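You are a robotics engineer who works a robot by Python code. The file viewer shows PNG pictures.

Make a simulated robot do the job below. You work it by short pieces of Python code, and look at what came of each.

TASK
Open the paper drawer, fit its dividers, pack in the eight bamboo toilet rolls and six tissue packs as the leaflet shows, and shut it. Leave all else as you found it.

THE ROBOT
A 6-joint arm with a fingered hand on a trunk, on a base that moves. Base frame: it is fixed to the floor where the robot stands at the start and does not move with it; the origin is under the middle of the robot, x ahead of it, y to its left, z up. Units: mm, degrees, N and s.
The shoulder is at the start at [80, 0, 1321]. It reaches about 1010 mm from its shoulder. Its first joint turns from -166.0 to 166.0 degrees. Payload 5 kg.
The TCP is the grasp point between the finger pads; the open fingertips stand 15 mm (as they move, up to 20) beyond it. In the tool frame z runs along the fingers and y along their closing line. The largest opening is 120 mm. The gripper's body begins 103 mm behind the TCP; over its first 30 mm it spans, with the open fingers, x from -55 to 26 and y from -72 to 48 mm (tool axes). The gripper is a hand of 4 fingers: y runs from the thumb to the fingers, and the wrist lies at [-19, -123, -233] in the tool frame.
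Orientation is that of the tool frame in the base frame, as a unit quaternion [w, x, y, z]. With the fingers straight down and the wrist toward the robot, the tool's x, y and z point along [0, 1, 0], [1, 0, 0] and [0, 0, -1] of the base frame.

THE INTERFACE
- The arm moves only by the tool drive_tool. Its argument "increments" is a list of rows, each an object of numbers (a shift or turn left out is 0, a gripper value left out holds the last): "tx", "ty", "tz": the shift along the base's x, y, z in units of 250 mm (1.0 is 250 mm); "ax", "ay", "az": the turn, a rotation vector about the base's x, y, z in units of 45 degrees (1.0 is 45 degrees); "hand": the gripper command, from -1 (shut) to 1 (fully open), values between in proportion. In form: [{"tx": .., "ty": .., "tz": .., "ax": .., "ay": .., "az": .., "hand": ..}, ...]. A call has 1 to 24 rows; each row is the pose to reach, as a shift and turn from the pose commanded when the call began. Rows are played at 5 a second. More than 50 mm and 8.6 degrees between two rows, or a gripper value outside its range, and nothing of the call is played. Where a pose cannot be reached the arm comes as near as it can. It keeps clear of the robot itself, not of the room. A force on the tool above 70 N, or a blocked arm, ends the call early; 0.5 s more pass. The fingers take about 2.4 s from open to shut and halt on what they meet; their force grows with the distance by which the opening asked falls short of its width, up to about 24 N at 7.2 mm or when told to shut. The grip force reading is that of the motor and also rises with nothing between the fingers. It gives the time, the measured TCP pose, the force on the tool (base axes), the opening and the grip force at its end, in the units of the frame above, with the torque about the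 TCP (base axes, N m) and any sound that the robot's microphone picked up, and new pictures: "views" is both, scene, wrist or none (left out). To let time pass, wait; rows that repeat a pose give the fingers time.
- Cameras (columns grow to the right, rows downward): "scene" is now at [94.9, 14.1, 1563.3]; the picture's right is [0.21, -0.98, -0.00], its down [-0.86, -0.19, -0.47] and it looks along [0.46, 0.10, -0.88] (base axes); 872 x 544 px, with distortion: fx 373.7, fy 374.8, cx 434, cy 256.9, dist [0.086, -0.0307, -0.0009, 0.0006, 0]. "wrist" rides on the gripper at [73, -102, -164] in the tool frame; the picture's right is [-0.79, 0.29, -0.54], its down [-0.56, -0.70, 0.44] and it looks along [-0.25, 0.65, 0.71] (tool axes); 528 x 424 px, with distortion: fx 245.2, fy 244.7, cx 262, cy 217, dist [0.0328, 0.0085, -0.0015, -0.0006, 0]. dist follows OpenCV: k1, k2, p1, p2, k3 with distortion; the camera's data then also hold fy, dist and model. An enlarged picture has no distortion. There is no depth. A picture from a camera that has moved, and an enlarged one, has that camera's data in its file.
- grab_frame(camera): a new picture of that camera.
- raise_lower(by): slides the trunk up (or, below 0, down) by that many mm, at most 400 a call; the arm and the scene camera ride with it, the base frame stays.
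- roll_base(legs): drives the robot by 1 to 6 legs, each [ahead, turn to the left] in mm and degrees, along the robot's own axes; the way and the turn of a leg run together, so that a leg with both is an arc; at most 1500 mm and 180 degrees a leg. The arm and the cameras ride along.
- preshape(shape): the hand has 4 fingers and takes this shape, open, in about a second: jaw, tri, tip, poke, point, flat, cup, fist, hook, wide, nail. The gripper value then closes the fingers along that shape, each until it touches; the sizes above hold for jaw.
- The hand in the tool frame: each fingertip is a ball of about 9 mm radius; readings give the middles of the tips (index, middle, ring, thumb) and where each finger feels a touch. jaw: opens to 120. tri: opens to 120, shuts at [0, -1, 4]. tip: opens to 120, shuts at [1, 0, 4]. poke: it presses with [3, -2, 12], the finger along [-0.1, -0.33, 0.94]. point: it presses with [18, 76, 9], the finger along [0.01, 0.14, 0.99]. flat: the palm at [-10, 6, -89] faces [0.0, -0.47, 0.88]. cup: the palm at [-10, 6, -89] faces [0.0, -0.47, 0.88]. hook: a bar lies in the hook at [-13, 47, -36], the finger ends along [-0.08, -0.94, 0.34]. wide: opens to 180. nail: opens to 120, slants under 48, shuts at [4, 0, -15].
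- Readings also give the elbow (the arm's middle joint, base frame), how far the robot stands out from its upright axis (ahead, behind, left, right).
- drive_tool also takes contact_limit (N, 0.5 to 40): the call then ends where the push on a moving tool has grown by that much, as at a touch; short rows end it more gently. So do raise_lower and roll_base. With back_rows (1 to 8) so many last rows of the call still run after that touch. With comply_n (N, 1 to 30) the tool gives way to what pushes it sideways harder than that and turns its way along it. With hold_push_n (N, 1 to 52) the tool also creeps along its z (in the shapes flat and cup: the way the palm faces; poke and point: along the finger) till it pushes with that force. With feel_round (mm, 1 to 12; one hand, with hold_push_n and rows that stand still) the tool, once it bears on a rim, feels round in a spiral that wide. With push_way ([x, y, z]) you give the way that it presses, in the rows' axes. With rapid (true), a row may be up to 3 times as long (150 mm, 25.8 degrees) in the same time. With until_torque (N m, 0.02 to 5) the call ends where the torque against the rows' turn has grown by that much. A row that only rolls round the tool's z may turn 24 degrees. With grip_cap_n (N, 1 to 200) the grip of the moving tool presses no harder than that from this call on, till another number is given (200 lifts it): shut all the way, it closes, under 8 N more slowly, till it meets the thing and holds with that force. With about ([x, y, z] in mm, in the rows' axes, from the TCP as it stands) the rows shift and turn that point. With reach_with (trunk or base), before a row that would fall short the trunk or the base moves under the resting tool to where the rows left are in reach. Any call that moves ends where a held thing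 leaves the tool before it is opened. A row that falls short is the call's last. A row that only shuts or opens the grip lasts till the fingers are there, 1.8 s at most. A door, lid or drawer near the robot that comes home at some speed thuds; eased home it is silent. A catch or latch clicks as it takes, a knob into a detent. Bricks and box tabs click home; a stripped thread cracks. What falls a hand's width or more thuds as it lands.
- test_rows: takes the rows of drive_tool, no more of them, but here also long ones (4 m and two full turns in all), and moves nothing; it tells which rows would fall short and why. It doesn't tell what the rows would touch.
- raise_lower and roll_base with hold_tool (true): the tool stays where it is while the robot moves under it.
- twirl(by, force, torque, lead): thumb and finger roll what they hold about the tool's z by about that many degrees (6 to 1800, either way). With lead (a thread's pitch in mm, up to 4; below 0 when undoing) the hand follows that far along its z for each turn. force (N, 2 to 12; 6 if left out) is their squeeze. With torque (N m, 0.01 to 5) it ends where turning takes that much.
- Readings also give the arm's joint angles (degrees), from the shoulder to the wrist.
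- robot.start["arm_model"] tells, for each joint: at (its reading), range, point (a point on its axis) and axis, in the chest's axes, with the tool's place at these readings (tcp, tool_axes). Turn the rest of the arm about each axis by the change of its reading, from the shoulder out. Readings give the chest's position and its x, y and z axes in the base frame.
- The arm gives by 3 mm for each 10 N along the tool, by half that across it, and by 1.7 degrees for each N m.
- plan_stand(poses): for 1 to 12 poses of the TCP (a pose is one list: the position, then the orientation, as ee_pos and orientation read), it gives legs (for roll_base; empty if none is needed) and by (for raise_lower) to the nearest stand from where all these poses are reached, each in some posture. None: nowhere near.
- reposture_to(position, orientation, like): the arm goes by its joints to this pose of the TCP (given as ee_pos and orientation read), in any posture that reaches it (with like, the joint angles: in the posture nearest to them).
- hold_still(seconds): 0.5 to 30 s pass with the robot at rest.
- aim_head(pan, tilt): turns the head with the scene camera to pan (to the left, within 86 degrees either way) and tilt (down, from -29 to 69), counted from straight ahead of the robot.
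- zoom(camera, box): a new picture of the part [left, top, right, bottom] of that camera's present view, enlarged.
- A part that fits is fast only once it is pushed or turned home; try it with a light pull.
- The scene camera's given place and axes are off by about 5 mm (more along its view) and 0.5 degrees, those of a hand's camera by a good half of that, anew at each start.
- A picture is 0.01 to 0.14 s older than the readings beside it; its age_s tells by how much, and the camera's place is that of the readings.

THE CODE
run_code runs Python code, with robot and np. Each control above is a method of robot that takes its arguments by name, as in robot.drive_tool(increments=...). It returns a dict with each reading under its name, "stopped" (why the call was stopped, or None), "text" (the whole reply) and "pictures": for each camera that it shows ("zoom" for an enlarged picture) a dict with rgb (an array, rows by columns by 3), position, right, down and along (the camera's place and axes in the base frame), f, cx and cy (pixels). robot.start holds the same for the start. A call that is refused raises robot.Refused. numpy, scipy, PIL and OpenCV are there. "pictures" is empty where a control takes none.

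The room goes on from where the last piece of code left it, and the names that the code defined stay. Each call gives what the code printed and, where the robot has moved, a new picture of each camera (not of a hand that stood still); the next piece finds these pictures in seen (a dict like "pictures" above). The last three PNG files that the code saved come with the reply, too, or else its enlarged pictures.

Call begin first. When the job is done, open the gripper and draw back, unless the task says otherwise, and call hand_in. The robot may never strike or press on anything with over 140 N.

Request:
begin()

```text
The code runs in /workdir/runs/start0.
clock: 0.0
ee_pos: [461.0, -232.0, 909.0]
orientation: [0.001, 0.706, 0.708, 0.0]
wrist_force: [-0.2, 0.2, 0.0]
ft_torque: [0.0, 0.04, -0.05]
finger_gap: 119.6
grip_force: 0.0
shape: jaw
fingertips: [[7.8, 68.3, 4.4], [-14.2, 68.7, 4.9], [-36.3, 69.8, 0.7], [-0.2, -69.0, 1.7]]
joint angles: [44.2, 8.2, 0.0, 128.0, 25.9, -106.1, -30.2]
elbow: [150.8, -66.6, 924.1]
trunk travel left (down, up): [-600.0, 240.0]
robot x, y, heading: [-1.9, -0.9, -0.1]
stands out: [552.0, 296.0, 338.0, 338.0]
chest position: [-0.1, -0.3, 1320.5]
chest axes: [[1.0, 0.0, 0.0], [0.0, 1.0, 0.0001], [0.0, -0.0001, 1.0]]
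head pan, tilt: [12.3, 61.7]
at 0 s; pictures: scene, wrist
```

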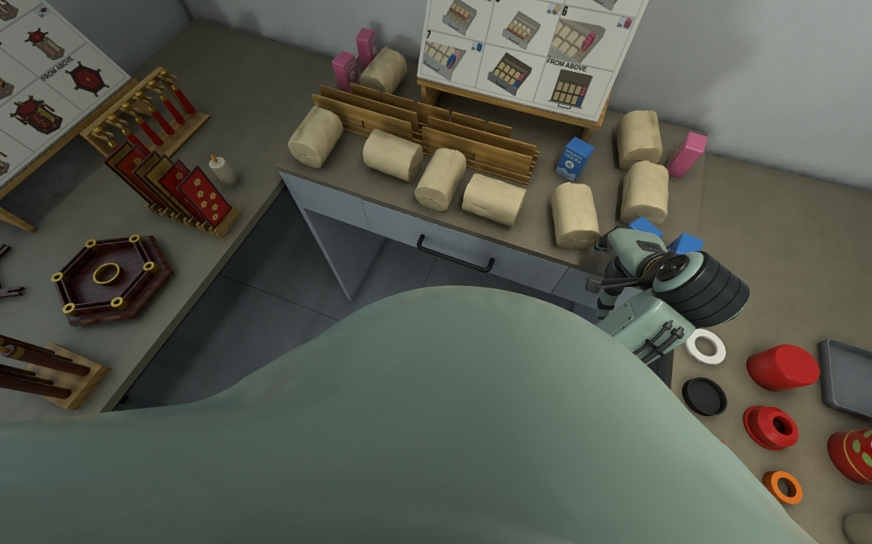

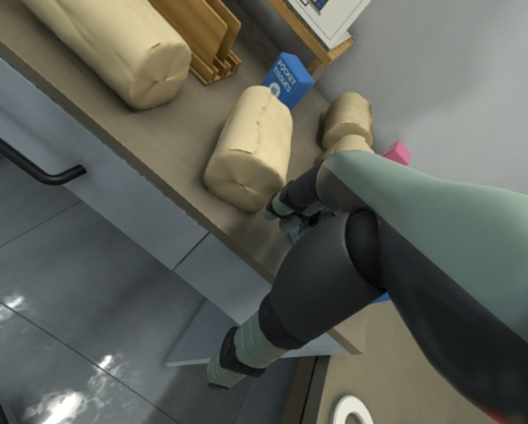

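```python
print(robot.start.keys())
print(robot.start['arm_model'])
r=robot.aim_head(pan=0,tilt=35)
print(r['text'])
p=r['pictures']['scene']
print({k:v for k,v in p.items() if k!='rgb'})
```

```text
dict_keys(['stopped', 'text', 'clock', 'ee_pos', 'orientation', 'wrist_force', 'ft_torque', 'finger_gap', 'grip_force', 'shape', 'fingertips', 'joint angles', 'elbow', 'trunk travel left (down, up)', 'robot x, y, heading', 'stands out', 'chest position', 'chest axes', 'head pan, tilt', 'pictures', 'arm_model'])
{'at': [44.21, 8.15, 0.0, 128.01, 25.9, -106.1, -30.16], 'range': [[-164.0, 164.0], [-66.0, 124.0], [0.0, 0.0], [2.0, 147.0], [-164.0, 164.0], [-115.0, 115.0], [-172.0, 172.0]], 'point': [[79.9, 0.1, 105.1], [79.9, 0.1, 0.1], [92.4, -12.0, -120.8], [148.8, -66.9, -397.4], [222.8, -138.9, -345.8], [337.6, -250.5, -179.1], [379.7, -250.5, -235.0]], 'axis': [[0.0, -0.0001, -1.0], [-0.6973, -0.7168, 0.0], [0.0, 0.0, 0.0], [-0.6973, -0.7168, 0.0], [0.4964, -0.4829, 0.7214], [-0.4013, -0.8645, -0.3025], [0.6018, 0.0001, -0.7986]], 'slides': [False, False, False, False, False, False, False], 'tcp': [460.5, -231.1, -412.0], 'tool_axes': [[0.0001, 1.0, 0.0001], [1.0, -0.0001, 0.0], [0.0, 0.0001, -1.0]]}
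clock: 1.3
ee_pos: [461.0, -232.0, 909.0]
orientation: [0.001, 0.706, 0.708, 0.0]
wrist_force: [-0.6, 0.4, -0.5]
ft_torque: [0.0, -0.03, 0.03]
finger_gap: 119.6
grip_force: 0.0
shape: jaw
fingertips: [[7.8, 68.3, 4.4], [-14.2, 68.7, 4.9], [-36.3, 69.8, 0.7], [-0.2, -69.0, 1.7]]
joint angles: [44.2, 8.2, 0.0, 128.0, 25.9, -106.1, -30.2]
elbow: [150.8, -66.6, 924.1]
trunk travel left (down, up): [-600.0, 240.0]
robot x, y, heading: [-1.9, -0.9, -0.1]
stands out: [552.0, 296.0, 338.0, 338.0]
chest position: [-0.1, -0.3, 1320.5]
chest axes: [[1.0, 0.0, 0.0], [0.0, 1.0, 0.0001], [0.0, -0.0001, 1.0]]
head pan, tilt: [0.0, 35.0]
{'position': array([ 1.2100e+02, -1.0000e-01,  1.6007e+03]), 'right': array([ 2.e-04, -1.e+00, -1.e-04]), 'down': array([-0.5736,  0.    , -0.8191]), 'along': array([ 8.191e-01,  2.000e-04, -5.736e-01]), 'f': 373.7, 'cx': 434.0, 'cy': 256.9, 'fy': 374.8, 'dist': array([ 0.086 , -0.0307, -0.0009,  0.0006,  0.    ]), 'model': 'radial', 'age_s': 0.023}
at 1 s; pictures: scene, wrist
```

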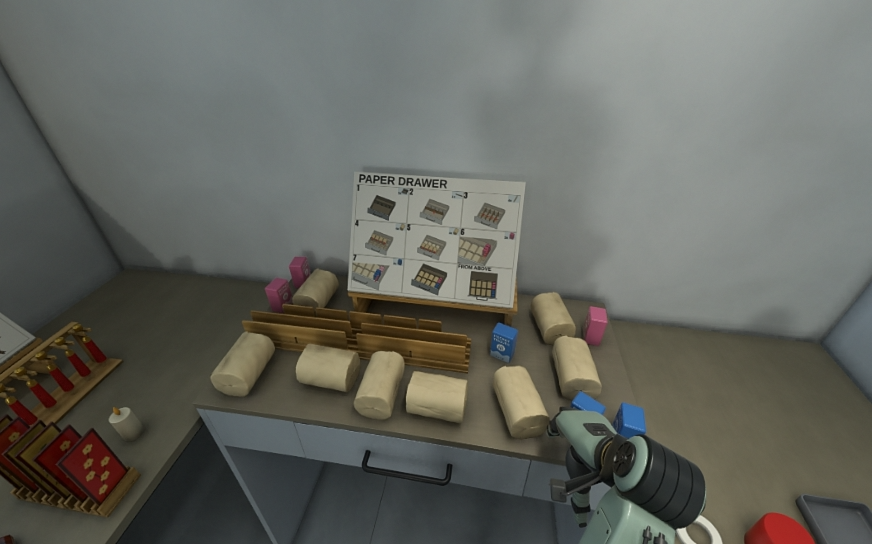

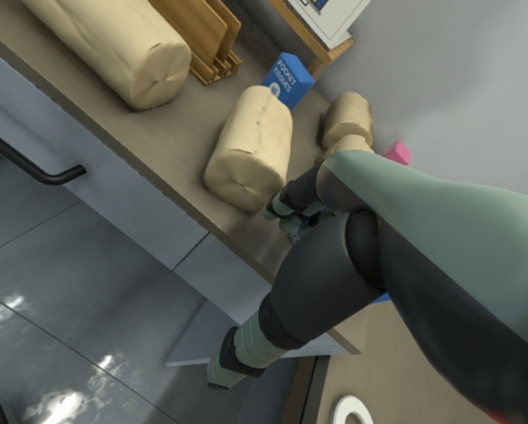

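```python
from PIL import Image
import cv2
def save(p,name,scale=1):
    im=Image.fromarray(np.asarray(p['rgb'] if isinstance(p,dict) else p).astype(np.uint8))
    if scale!=1: im=im.resize((int(im.width*scale),int(im.height*scale)),Image.LANCZOS)
    im.save(name)
def zoom(box,name=None,cam='scene',scale=1):
    r=robot.zoom(camera=cam,box=box)
    p=r['pictures']['zoom']
    if name: save(p,name,scale)
    return p
z=zoom([340,165,535,315],'z1.png')
print(z['rgb'].shape,{k:v for k,v in z.items() if k!='rgb'})
z=zoom([345,180,465,265],'z2.png')
z=zoom([420,225,530,310],'z3.png')
```

```text
(545, 872, 3) {'position': array([ 1.2100e+02, -1.0000e-01,  1.6007e+03]), 'right': array([ 2.e-04, -1.e+00, -1.e-04]), 'down': array([-0.5736,  0.    , -0.8191]), 'along': array([ 8.191e-01,  2.000e-04, -5.736e-01]), 'f': 1367.3, 'cx': 423.5, 'cy': 333.4, 'age_s': 0.023}
at 1 s; pictures: z1.png, z2.png, z3.png
```

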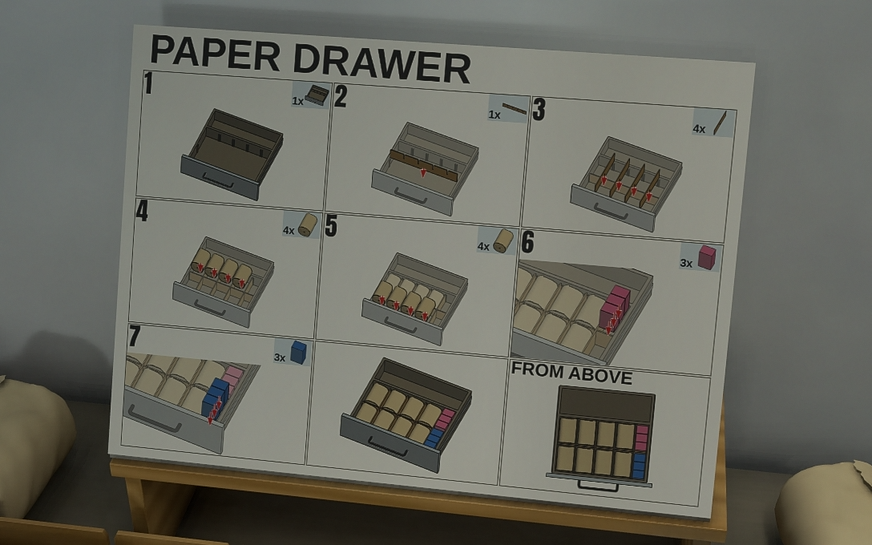

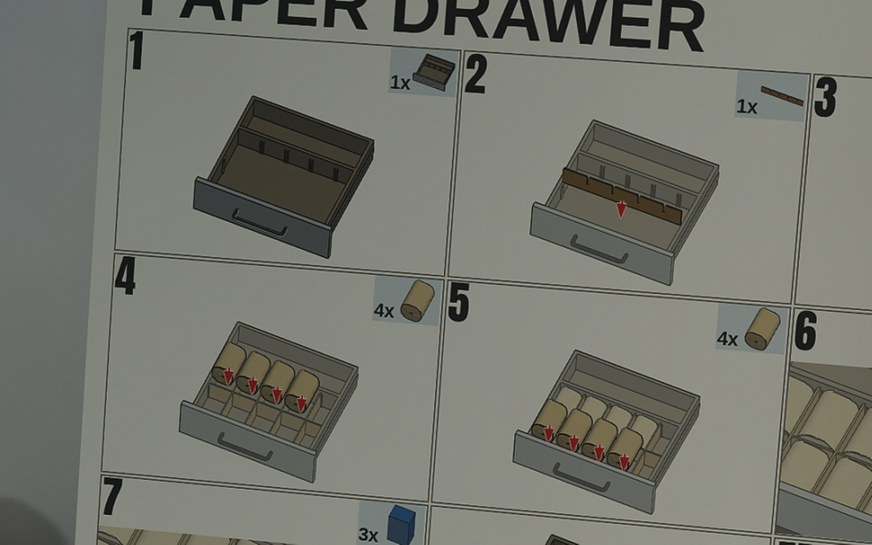

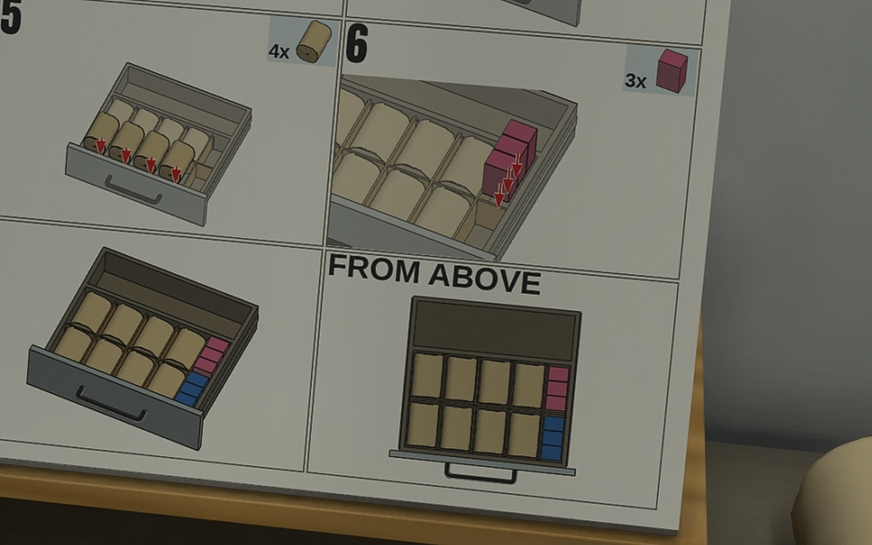

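```python
z=zoom([400,188,470,232],'z1.png')
z=zoom([455,190,525,234],'z2.png')
z=zoom([348,252,418,296],'z3.png')
```

```text
at 1 s; pictures: z1.png, z2.png, z3.png
```

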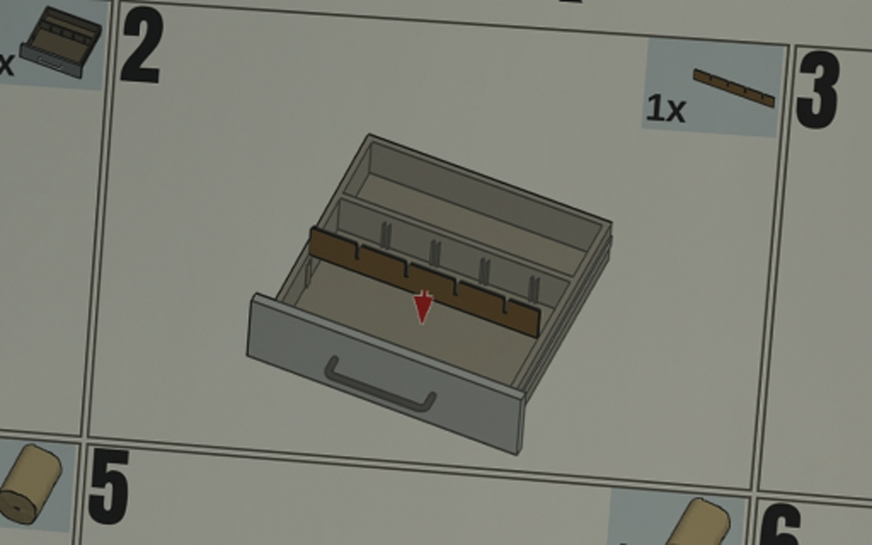

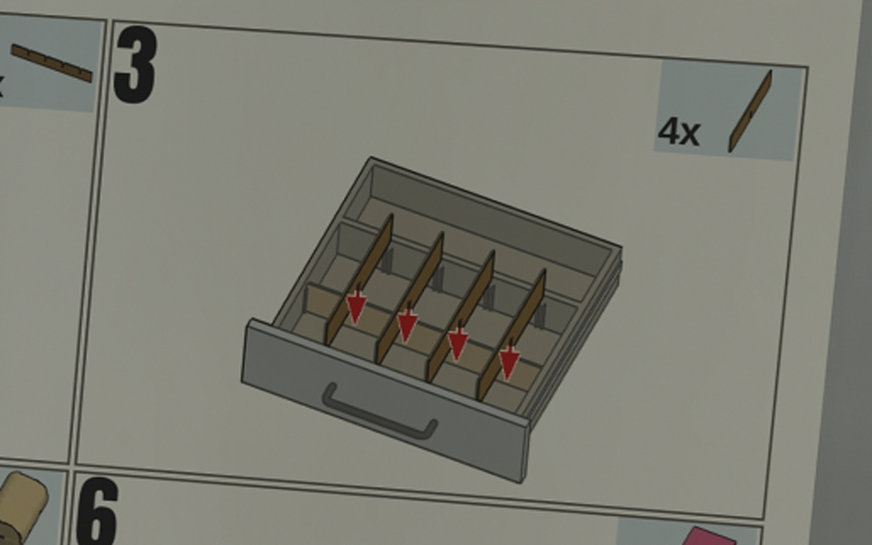

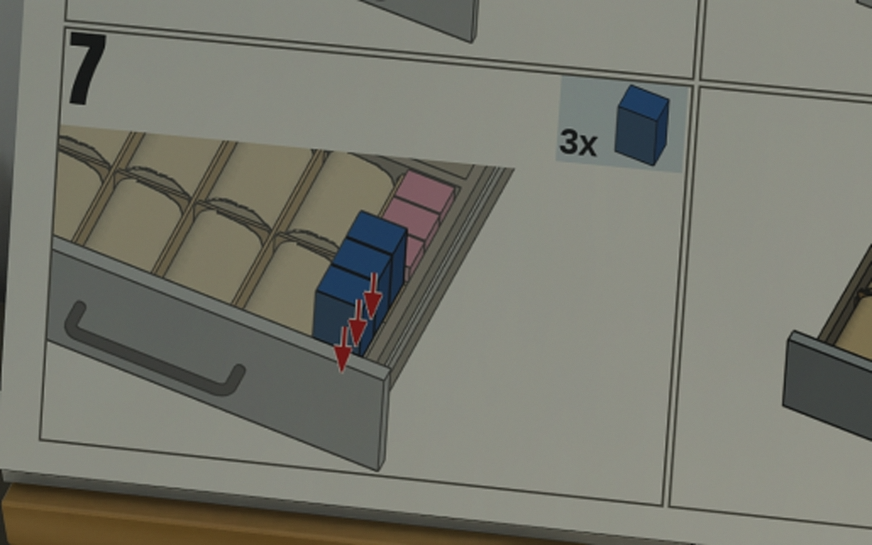

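```python
z=zoom([230,270,490,400],'z1.png')
z=zoom([200,245,380,405],'z2.png')
z=zoom([460,280,680,450],'z3.png')
```

```text
at 1 s; pictures: z1.png, z2.png, z3.png
```

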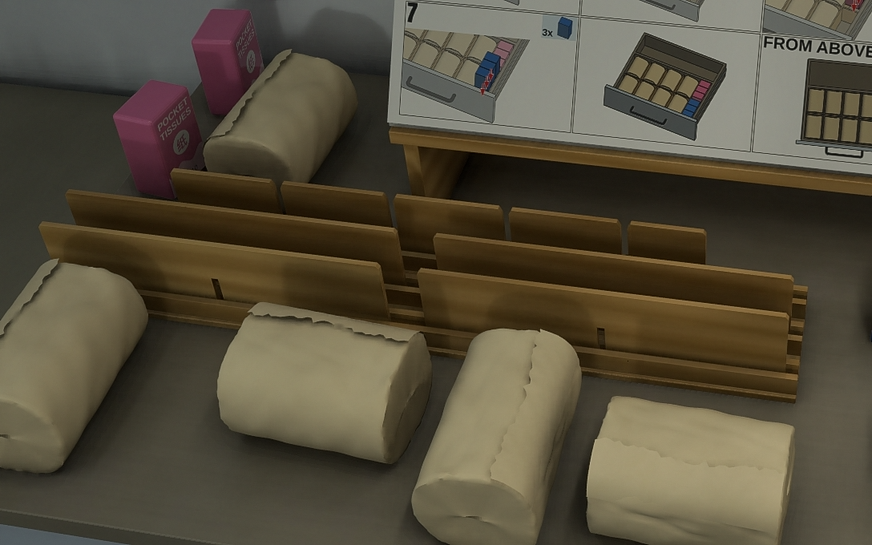

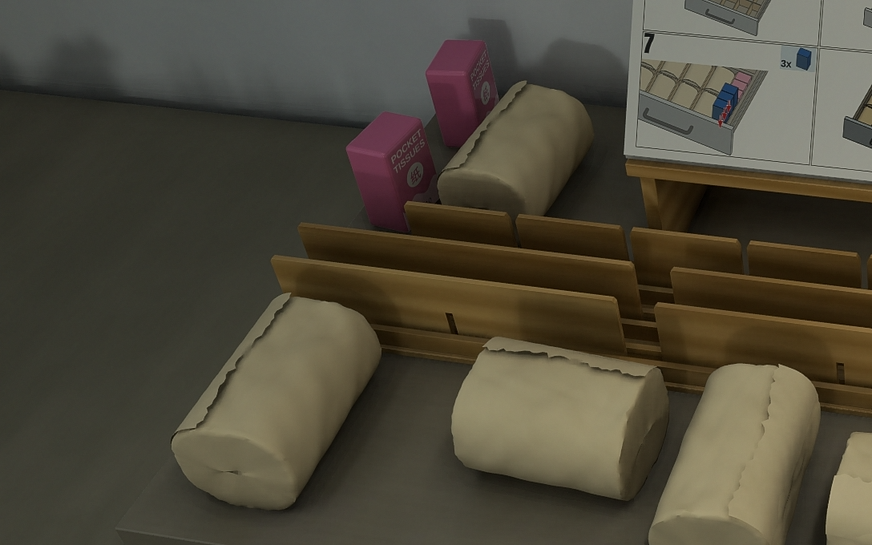

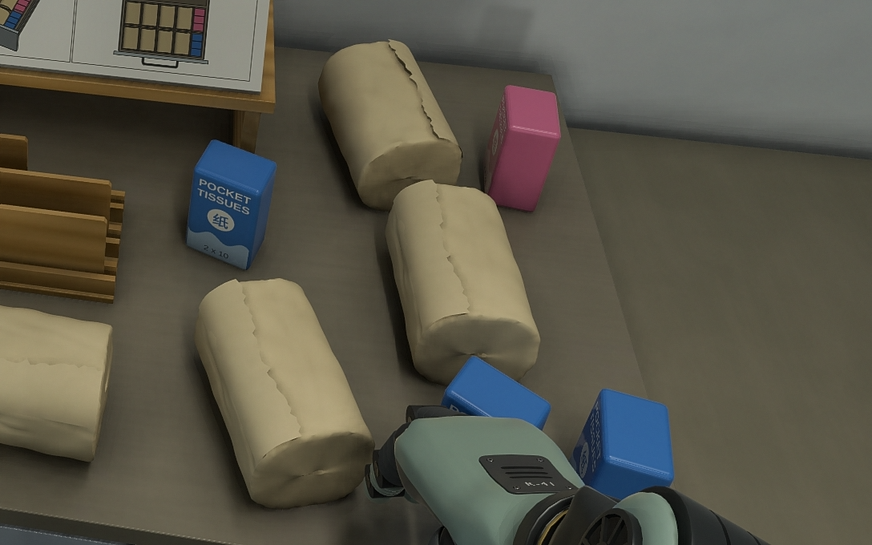

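```python
from scipy.spatial.transform import Rotation as Rot
np.set_printoptions(precision=1,suppress=True,linewidth=160)
def ray(p,u,v):
    fx=p['f'];fy=p.get('fy',fx)
    if 'dist' in p and p['dist'] is not None:
        K=np.array([[fx,0,p['cx']],[0,fy,p['cy']],[0,0,1.]])
        x,y=cv2.undistortPointsIter(np.array([[[u,v]]],float),K,np.array(p['dist'],float),None,None,(3,50,1e-9))[0,0]
    else:
        x,y=(u-p['cx'])/fx,(v-p['cy'])/fy
    d=np.array(p['right'])*x+np.array(p['down'])*y+np.array(p['along'])
    return np.array(p['position'],float),d/np.linalg.norm(d)
def proj(p,X):
    X=np.atleast_2d(np.array(X,float))-np.array(p['position'])
    c=np.stack([X@p['right'],X@p['down'],X@p['along']],1)
    fx=p['f'];fy=p.get('fy',fx)
    K=np.array([[fx,0,p['cx']],[0,fy,p['cy']],[0,0,1.]])
    d=np.array(p['dist'],float) if 'dist' in p else np.zeros(5)
    uv=cv2.projectPoints(c,np.zeros(3),np.zeros(3),K,d)[0][:,0]
    return uv if len(uv)>1 else uv[0]
def onz(p,u,v,z):
    o,d=ray(p,u,v); return o+d*(z-o[2])/d[2]
def onplane(p,u,v,P0,n):
    o,d=ray(p,u,v); n=np.array(n,float); return o+d*((np.array(P0)-o)@n)/(d@n)
def tri(*obs):
    A=np.zeros((3,3));b=np.zeros(3);rs=[]
    for p,u,v in obs:
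        o,d=ray(p,u,v);M=np.eye(3)-np.outer(d,d);A+=M;b+=M@o;rs.append((o,M))
    X=np.linalg.solve(A,b)
    return X,np.array([np.linalg.norm(M@(X-o)) for o,M in rs])
def grab(cam='scene'):
    return robot.grab_frame(camera=cam)['pictures'][cam]
A0=grab()
A1=zoom([180,240,460,415],'z1.png')
A2=zoom([400,270,680,445])
A3=zoom([180,380,460,544])
A4=zoom([340,400,560,540])
r=robot.raise_lower(by=230)
print(r['text'])
r=robot.aim_head(pan=0,tilt=50)
B0=r['pictures']['scene']
```

```text
clock: 4.6
ee_pos: [460.3, -231.2, 1138.8]
orientation: [0.001, 0.706, 0.708, 0.0]
wrist_force: [-0.6, 0.0, -0.1]
ft_torque: [0.0, 0.05, -0.01]
finger_gap: 119.6
grip_force: 0.0
shape: jaw
fingertips: [[7.8, 68.3, 4.4], [-14.2, 68.7, 4.9], [-36.3, 69.8, 0.7], [-0.2, -69.0, 1.7]]
joint angles: [44.2, 8.1, 0.0, 127.9, 25.9, -106.1, -30.2]
elbow: [150.9, -66.3, 1152.3]
trunk travel left (down, up): [-830.0, 10.0]
robot x, y, heading: [-1.9, -0.9, -0.1]
stands out: [552.0, 296.0, 338.0, 338.0]
chest position: [0.6, -1.5, 1549.8]
chest axes: [[1.0, 0.0, -0.0002], [0.0, 1.0, 0.0001], [0.0002, -0.0001, 1.0]]
head pan, tilt: [0.0, 35.0]
at 6 s; pictures: scene, wrist, z1.png
```

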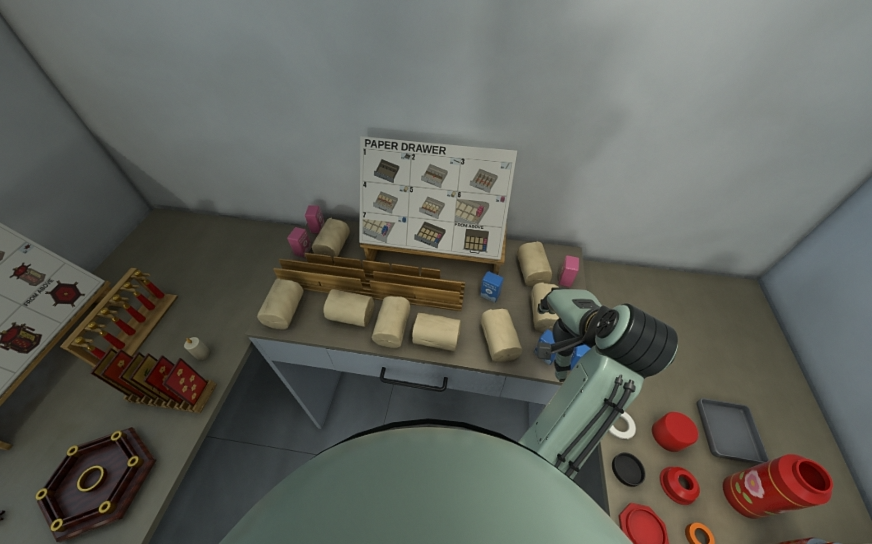

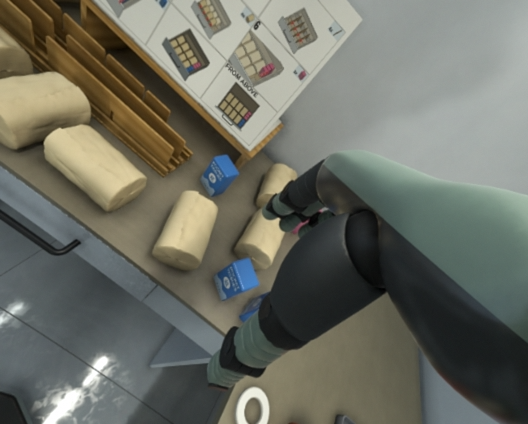

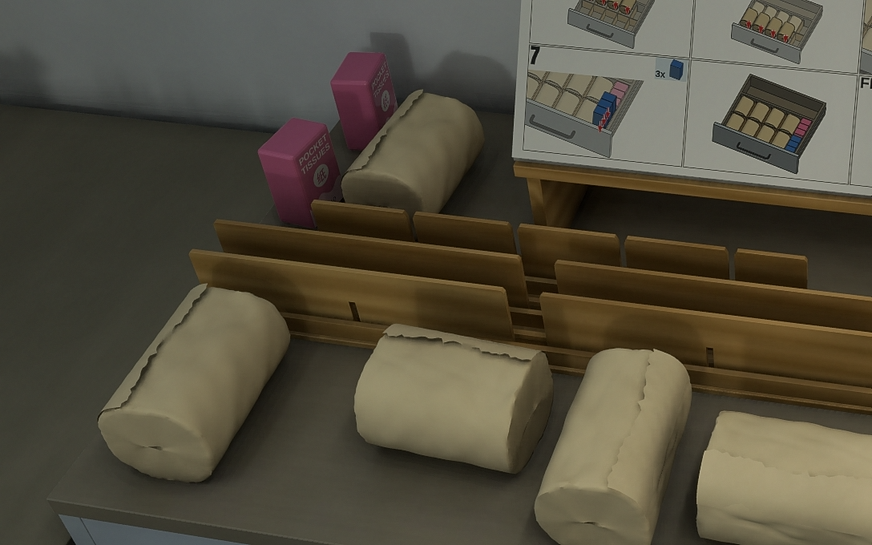

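```python
B1=zoom([240,200,460,340],'z1.png')
B2=zoom([340,330,520,440],'z2.png')
save(A4,'z3.png')
```

```text
at 6 s; pictures: z1.png, z2.png, z3.png
```

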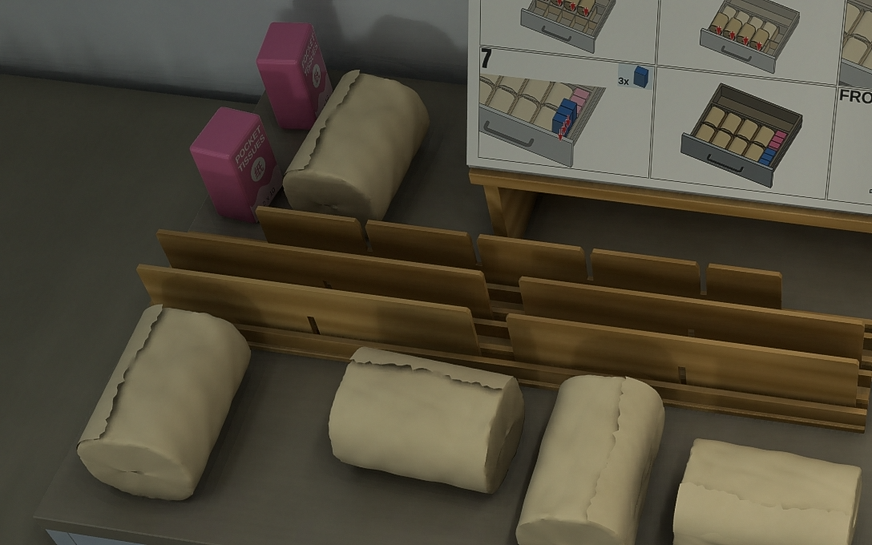

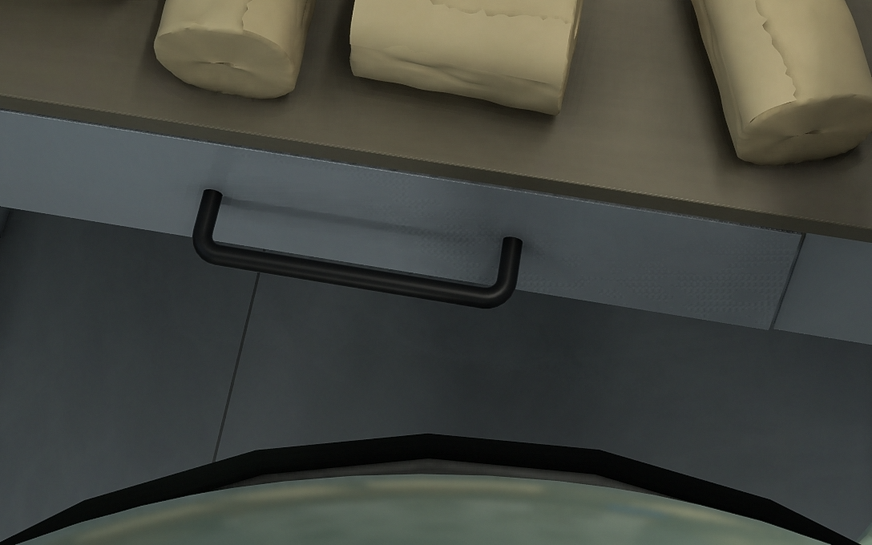

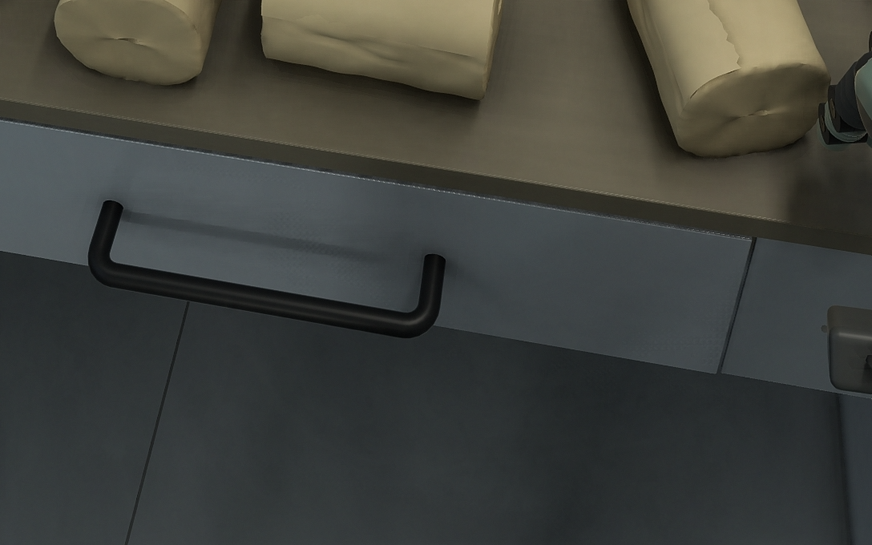

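```python
print('desk corner',tri((A1,47,499),(B1,34,516)))
print('handle L base',tri((A4,113,205),(B2,213,193)))
print('handle R base',tri((A4,435,259),(B2,513,241)))
print('handle L corner',tri((A4,101,272),(B2,205,249)))
print('handle R corner',tri((A4,421,324),(B2,501,297)))
print('drawer TR',tri((A4,756,238),(B2,805,234)))
print('drawer BR',tri((A4,720,373),(B2,772,329)))
print('div FL top L',tri((A1,192,251),(B1,138,266)))
print('div FL top R',tri((A1,504,288),(B1,470,308)))
print('div FR top L',tri((A1,542,294),(B1,508,315)))
print('div 2L top L',tri((A1,216,221),(B1,158,231)))
print('div long top L',tri((A1,313,201),(B1,258,207)))
print('div long top R',tri((A1,807,257),(B1,781,273)))
```

```text
desk corner (array([625.2, 522.4, 862.1]), array([0.2, 0.2]))
handle L base (array([559.4, 143.4, 779.1]), array([0.2, 0.2]))
handle R base (array([531.1, -33.2, 777.3]), array([0.3, 0.3]))
handle L corner (array([534.3, 148.4, 757.1]), array([0.3, 0.3]))
handle R corner (array([499.4, -25.3, 774.1]), array([0.7, 0.7]))
drawer TR (array([ 506.2, -189.7,  847.8]), array([0.1, 0.1]))
drawer BR (array([ 508.6, -192. ,  697.9]), array([0.1, 0.1]))
div FL top L (array([797.3, 469.8, 935.6]), array([0.4, 0.4]))
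div FL top R (array([755. , 213. , 938.7]), array([0.5, 0.5]))
div FR top L (array([749.5, 183.9, 937.8]), array([0.1, 0.1]))
div 2L top L (array([830.4, 463.2, 937. ]), array([0.1, 0.1]))
div long top L (array([854.2, 391.4, 937.5]), array([0.3, 0.3]))
div long top R (array([788.4, -17.6, 938.1]), array([0.1, 0.1]))
at 6 s; pictures: none, as the robot has not moved
```

```python
for i,(pan,tilt) in enumerate([(86,55),(-86,55),(0,69)]):
    r=robot.aim_head(pan=pan,tilt=tilt)
    globals()['L%d'%i]=r['pictures']['scene']
    save(r['pictures']['scene'],'z%d.png'%(i+1))
```

```text
at 13 s; pictures: scene, wrist, z1.png, z2.png, z3.png
```

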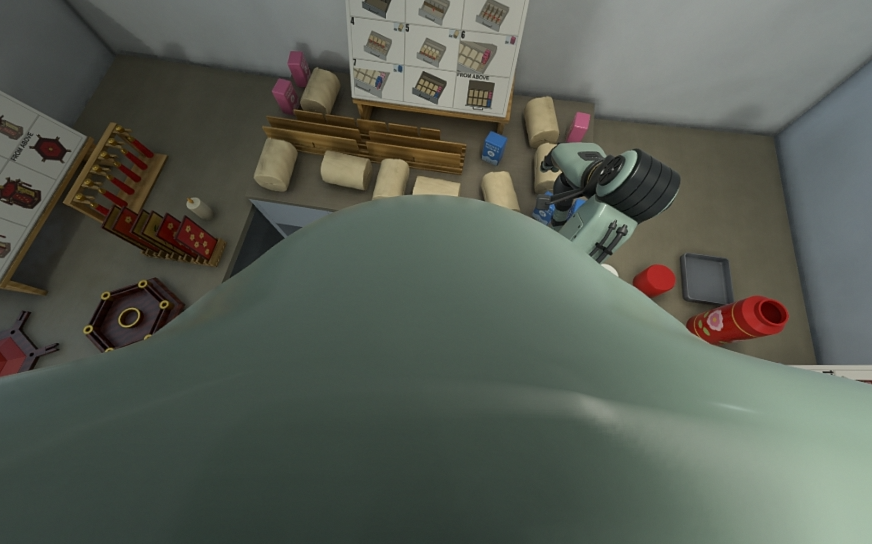

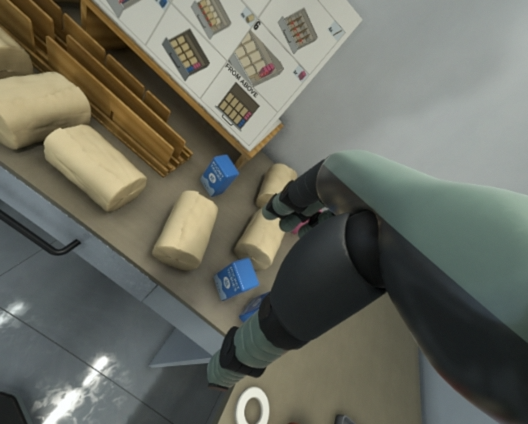

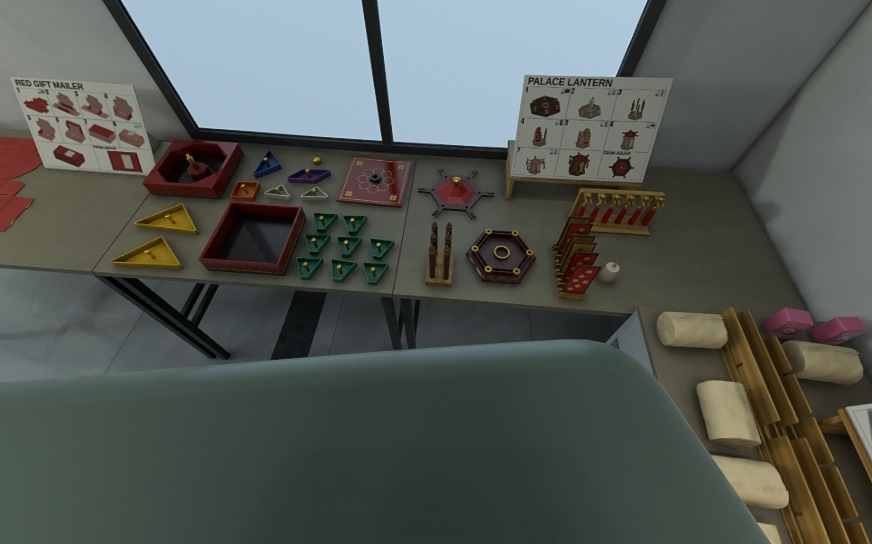

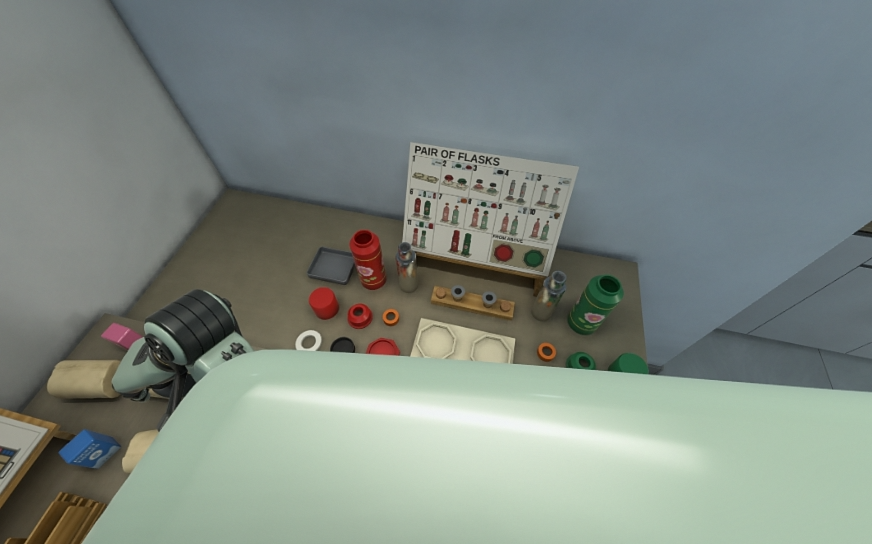

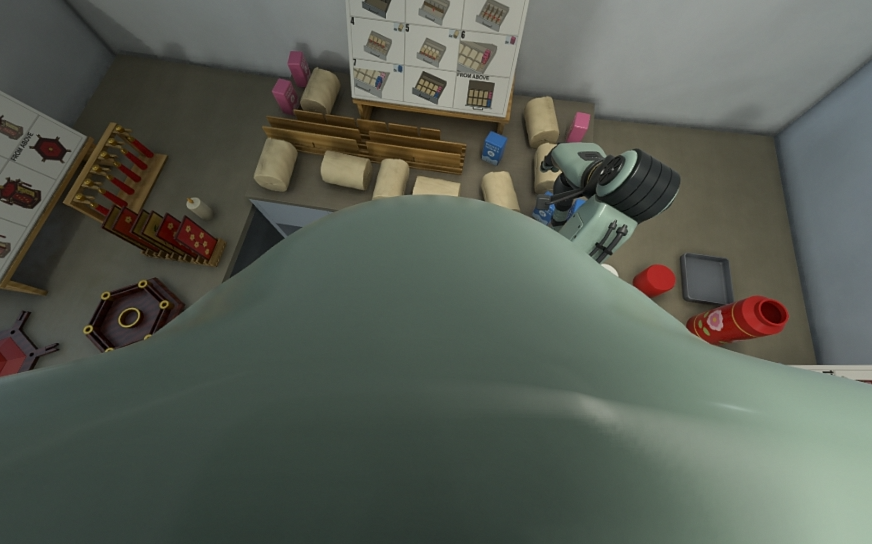

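```python
AM=robot.start['arm_model']
Q0=np.array(AM['at']);PT=np.array(AM['point']);AX=np.array(AM['axis']);RNG=np.array(AM['range'])
TCP0=np.array(AM['tcp']);R0=np.array(AM['tool_axes']).T
def fk(q,links=False):
    R=np.eye(3);t=np.zeros(3);pts=[];axs=[]
    for i in range(7):
        pts.append(R@PT[i]+t);axs.append(R@AX[i])
        if i==2: continue
        Ri=Rot.from_rotvec(AX[i]/np.linalg.norm(AX[i])*np.radians(q[i]-Q0[i])).as_matrix()
        t=t+R@(PT[i]-Ri@PT[i]);R=R@Ri
    if links: return R@TCP0+t,R@R0,np.array(pts),np.array(axs)
    return R@TCP0+t,R@R0
for q in ([0,0,0,0,0,0,0],[0,90,0,0,0,0,0],[0,0,0,90,0,0,0],[0,0,0,90,0,-45,0]):
    p,R,pts,axs=fk(q,True);print(q,p);print(np.round(R,2).tolist());print(pts);print(np.round(axs,2).tolist())
r=robot.aim_head(pan=0,tilt=50);B0=r['pictures']['scene']
for z in (750,800,860):
    print(z,'right table edge',onz(B0,598,420,z),onz(B0,610,510,z),'left',onz(B0,250,345,z),onz(B0,150,520,z))
```

```text
[0, 0, 0, 0, 0, 0, 0] [   37.8    19.5 -1006.8]
[[0.0, 0.8, -0.6], [1.0, -0.0, -0.0], [-0.0, -0.6, -0.8]]
[[  79.9    0.1  105.1]
 [  79.9    0.1    0.1]
 [  80.     0.1 -122. ]
 [ 118.6    0.1 -407. ]
 [  79.9    0.1 -515.7]
 [  79.9    0.1 -746.9]
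 [  79.8    0.1 -816.9]]
[[0.0, -0.0, -1.0], [0.0, -1.0, 0.0], [0.0, 0.0, 0.0], [0.0, -1.0, 0.0], [0.0, -0.0, -1.0], [-0.0, -1.0, -0.0], [-0.0, 0.0, -1.0]]
[0, 90, 0, 0, 0, 0, 0] [1086.8   19.5  -41.9]
[[0.0, 0.6, 0.8], [1.0, -0.0, -0.0], [0.0, 0.8, -0.6]]
[[ 79.9   0.1 105.1]
 [ 79.9   0.1   0.1]
 [202.    0.1   0.2]
 [487.    0.1  38.9]
 [595.7   0.1   0.1]
 [826.9   0.1   0.1]
 [896.8   0.1   0.1]]
[[0.0, -0.0, -1.0], [0.0, -1.0, 0.0], [0.0, 0.0, 0.0], [0.0, -1.0, 0.0], [1.0, -0.0, 0.0], [0.0, -1.0, -0.0], [1.0, 0.0, -0.0]]
[0, 0, 0, 90, 0, 0, 0] [ 718.5   19.5 -487.8]
[[0.0, 0.6, 0.8], [1.0, -0.0, -0.0], [0.0, 0.8, -0.6]]
[[  79.9    0.1  105.1]
 [  79.9    0.1    0.1]
 [  80.     0.1 -122. ]
 [ 118.6    0.1 -407. ]
 [ 227.4    0.1 -445.7]
 [ 458.5    0.1 -445.8]
 [ 528.5    0.1 -445.8]]
[[0.0, -0.0, -1.0], [0.0, -1.0, 0.0], [0.0, 0.0, 0.0], [0.0, -1.0, 0.0], [1.0, -0.0, 0.0], [0.0, -1.0, -0.0], [1.0, 0.0, -0.0]]
[0, 0, 0, 90, 0, -45, 0] [ 612.6   19.5 -659.3]
[[-0.0, 0.99, 0.14], [1.0, 0.0, -0.0], [-0.0, 0.14, -0.99]]
[[  79.9    0.1  105.1]
 [  79.9    0.1    0.1]
 [  80.     0.1 -122. ]
 [ 118.6    0.1 -407. ]
 [ 227.4    0.1 -445.7]
 [ 458.5    0.1 -445.8]
 [ 508.     0.1 -495.3]]
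[[0.0, -0.0, -1.0], [0.0, -1.0, 0.0], [0.0, 0.0, 0.0], [0.0, -1.0, 0.0], [1.0, -0.0, 0.0], [0.0, -1.0, -0.0], [0.71, 0.0, -0.71]]
750 right table edge [ 434.  -434.9  750. ] [ 240.3 -404.   750. ] left [649.3 558.5 750. ] [225.7 639.6 750. ]
800 right table edge [ 418.7 -414.4  800. ] [ 234.1 -384.9  800. ] left [623.7 532.1 800. ] [220.2 609.3 800. ]
860 right table edge [ 400.3 -389.7  860. ] [ 226.7 -362.   860. ] left [593.1 500.4 860. ] [213.6 573.  860. ]
at 14 s; pictures: scene, wrist
```

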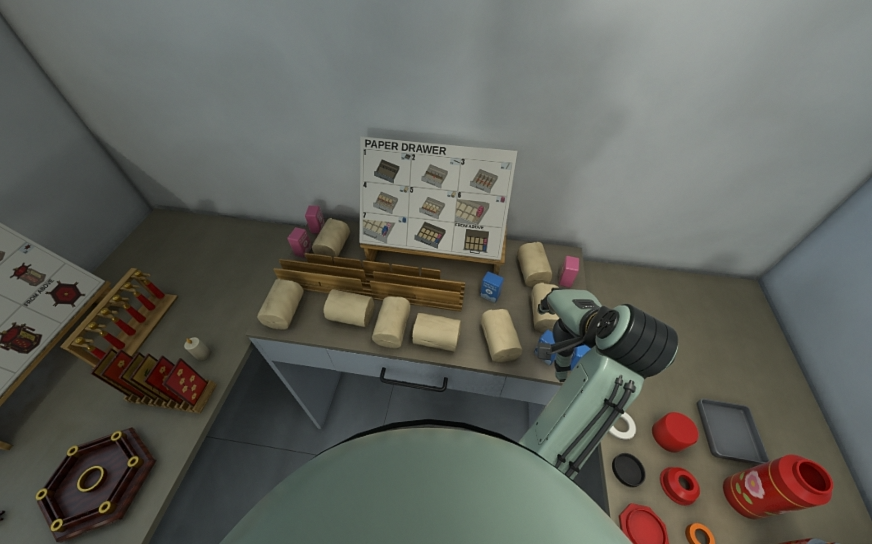

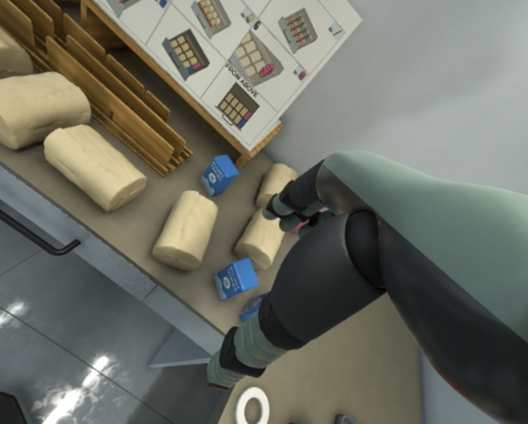

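```python
from scipy.optimize import least_squares
ST={}
def upd(r):
    for k in r:
        if k not in('pictures',): ST[k]=r[k]
    return r
upd(r)
def q2R(q): return Rot.from_quat([q[1],q[2],q[3],q[0]]).as_matrix()
def R2q(R):
    x,y,z,w=Rot.from_matrix(R).as_quat(); return [float(w),float(x),float(y),float(z)]
RD=np.array([[0,1,0],[1,0,0],[0,0,-1.]]).T
def Rz(a): return Rot.from_euler('z',a,degrees=True).as_matrix()
def Ry(a): return Rot.from_euler('y',a,degrees=True).as_matrix()
def Rx(a): return Rot.from_euler('x',a,degrees=True).as_matrix()
def pos(): return np.array(ST['ee_pos'],float)
def ori(): return q2R(ST['orientation'])
def chest(): return np.array(ST['chest position'],float),np.array(ST['chest axes'],float).T
IDX=[0,1,3,4,5,6]
def ik(P,R,q0=None,ch=None):
    c,Rc=ch if ch is not None else chest()
    Pl=Rc.T@(np.array(P,float)-c);Rl=Rc.T@R
    q0=np.array(ST['joint angles'] if q0 is None else q0,float)
    def f(x):
        q=np.zeros(7);q[IDX]=x;p,Rr=fk(q)
        return np.r_[p-Pl,200*Rot.from_matrix(Rr@Rl.T).as_rotvec()]
    lo,hi=RNG[IDX,0],RNG[IDX,1]
    s=least_squares(f,np.clip(q0[IDX],lo+.01,hi-.01),bounds=(lo,hi),max_nfev=60)
    q=np.zeros(7);q[IDX]=s.x
    return q,float(np.linalg.norm(s.fun))
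def mkrows(dP,dR,n,hand=None):
    rows=[]
    for i in range(1,n+1):
        s=i/n
        row=dict(tx=float(dP[0]*s/250),ty=float(dP[1]*s/250),tz=float(dP[2]*s/250),ax=float(dR[0]*s/45),ay=float(dR[1]*s/45),az=float(dR[2]*s/45))
        if hand is not None: row['hand']=float(hand)
        rows.append(row)
    return rows
def brief(r=None):
    r=r or ST
    print('t',r['clock'],'pos',r['ee_pos'],'F',r['wrist_force'],'T',r['ft_torque'],'gap',r['finger_gap'],'gf',r['grip_force'],'q',r['joint angles'],'stopped',r['stopped'])
def extra(r):
    known=set(r.keys())
    return [l for l in r['text'].split('\n') if l.split(':')[0] not in known]
def drive(rows,**kw):
    r=upd(robot.drive_tool(increments=rows,**kw))
    e=extra(r)
    if r['stopped'] or e: print('  >>',r['stopped'],e)
    for k in r:
        if 'sound' in k or 'heard' in k: print('  >>',k,r[k])
    return r
def move(P=None,R=None,step=35,astep=7,hand=None,**kw):
    P=pos() if P is None else np.array(P,float)
    R=ori() if R is None else R
    dP=P-pos();dR=np.degrees(Rot.from_matrix(R@ori().T).as_rotvec())
    n=int(max(1,np.ceil(np.linalg.norm(dP)/step),np.ceil(np.linalg.norm(dR)/astep)))
    k=int(np.ceil(n/24));m=int(np.ceil(n/k))
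    for j in range(k):
        r=drive(mkrows(dP/k,dR/k,m,hand),**kw)
        if r['stopped']: break
    return r
def test(P,R):
    dP=np.array(P,float)-pos();dR=np.degrees(Rot.from_matrix(R@ori().T).as_rotvec())
    return robot.test_rows(increments=mkrows(dP,dR,12))['text']
for yaw in (90,120,150,-90,-120,-150):
  for P in ([400,-100,1138],[400,100,1138]):
    print(yaw,P,*ik(P,Rz(yaw)@RD))
print(test([400,-100,1138],Rz(120)@RD))
print(test([400,-100,1138],Rz(-120)@RD))
```

```text
90 [400, -100, 1138] [  34.8   -3.8    0.   132.4   46.  -115.   -91.1] 103.05501639250419
90 [400, 100, 1138] [   4.6   -2.3    0.   135.    46.6 -115.   -64.2] 42.283477813958115
120 [400, -100, 1138] [  26.6   -8.     0.   135.    32.9 -115.  -120.5] 151.5409496121824
120 [400, 100, 1138] [   1.    -3.3    0.   132.3   46.9 -115.   -87.2] 94.55328060215034
150 [400, -100, 1138] [  16.7  -13.2    0.   138.4   10.  -115.  -159. ] 179.37901362977925
150 [400, 100, 1138] [  -6.6   -7.     0.   134.2   35.9 -115.  -115.2] 144.79002788025477
-90 [400, -100, 1138] [  -4.2   -8.1    0.   140.7  -45.1 -115.    64.8] 40.69349340465614
-90 [400, 100, 1138] [ -36.2  -10.1    0.   137.4  -43.1 -115.    95. ] 102.03148151172844
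-120 [400, -100, 1138] [  -2.2   -9.9    0.   137.7  -44.1 -115.    90.7] 93.71823751694323
-120 [400, 100, 1138] [ -30.7  -12.9    0.   137.6  -30.8 -115.   126.2] 149.86437558848496
-150 [400, -100, 1138] [   3.1  -12.5    0.   137.6  -33.3 -115.   120.8] 143.22019452119957
-150 [400, 100, 1138] [ -24.3  -14.7    0.   138.8  -10.2 -115.   165.3] 178.58682333118233
would fall short: row 3, 4, 5, 6, 7, 8, 9, 10, 11, 12 (row 3: joint 5 at its end (1 is at the shoulder); short by 5.0 mm and 4.0 degrees; no clear posture reaches the last pose from here; with reach_with the robot looks for a place from which the rows are in reach)
fingertips at the last pose, as now bent (base frame): [[360.0, -45.0, 1134.0], [379.0, -33.0, 1133.0], [398.0, -22.0, 1138.0], [435.0, -160.0, 1136.0]]
would fall short: row 8, 9, 10, 11, 12 (row 8: joint 5 at its end (1 is at the shoulder); short by 8.0 mm and 6.0 degrees; no clear posture reaches the last pose from here; with reach_with the robot looks for a place from which the rows are in reach)
fingertips at the last pose, as now bent (base frame): [[373.0, -163.0, 1134.0], [354.0, -153.0, 1133.0], [335.0, -142.0, 1138.0], [435.0, -40.0, 1136.0]]
at 14 s; pictures: scene, wrist
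```

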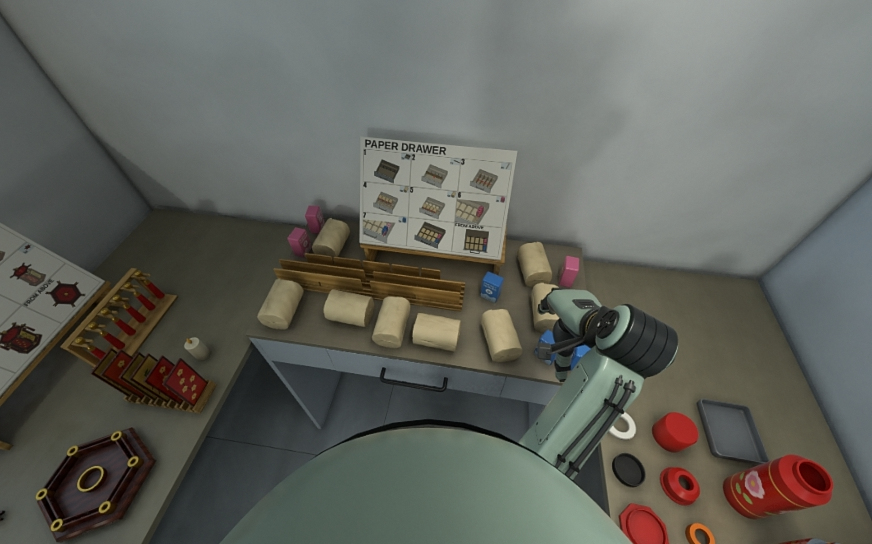

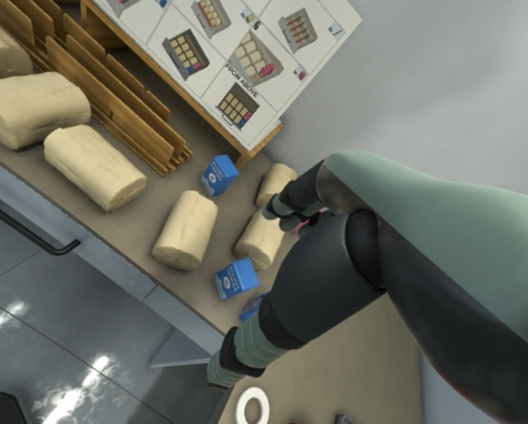

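```python
def fkw(q):
    c,Rc=chest();p,R=fk(q);return c+Rc@p,Rc@R
P,R=fkw([0,42,0,56,0,-112,0]);print(P,np.round(R,2).tolist())
print(test(P,R))
```

```text
[ 619.8   18.1 1040.1] [[-0.0, 0.63, -0.78], [1.0, 0.0, -0.0], [0.0, -0.78, -0.63]]
would fall short: row 7, 8, 9, 10, 11 (row 7: joint 5 at its end (1 is at the shoulder); short by 23.0 mm and 4.0 degrees; another posture of the arm reaches the last pose; with reach_with the robot looks for a place from which the rows are in reach)
fingertips at the last pose, as now bent (base frame): [[660.0, 26.0, 984.0], [660.0, 4.0, 983.0], [664.0, -18.0, 986.0], [576.0, 18.0, 1092.0]]
at 14 s; pictures: scene, wrist
```

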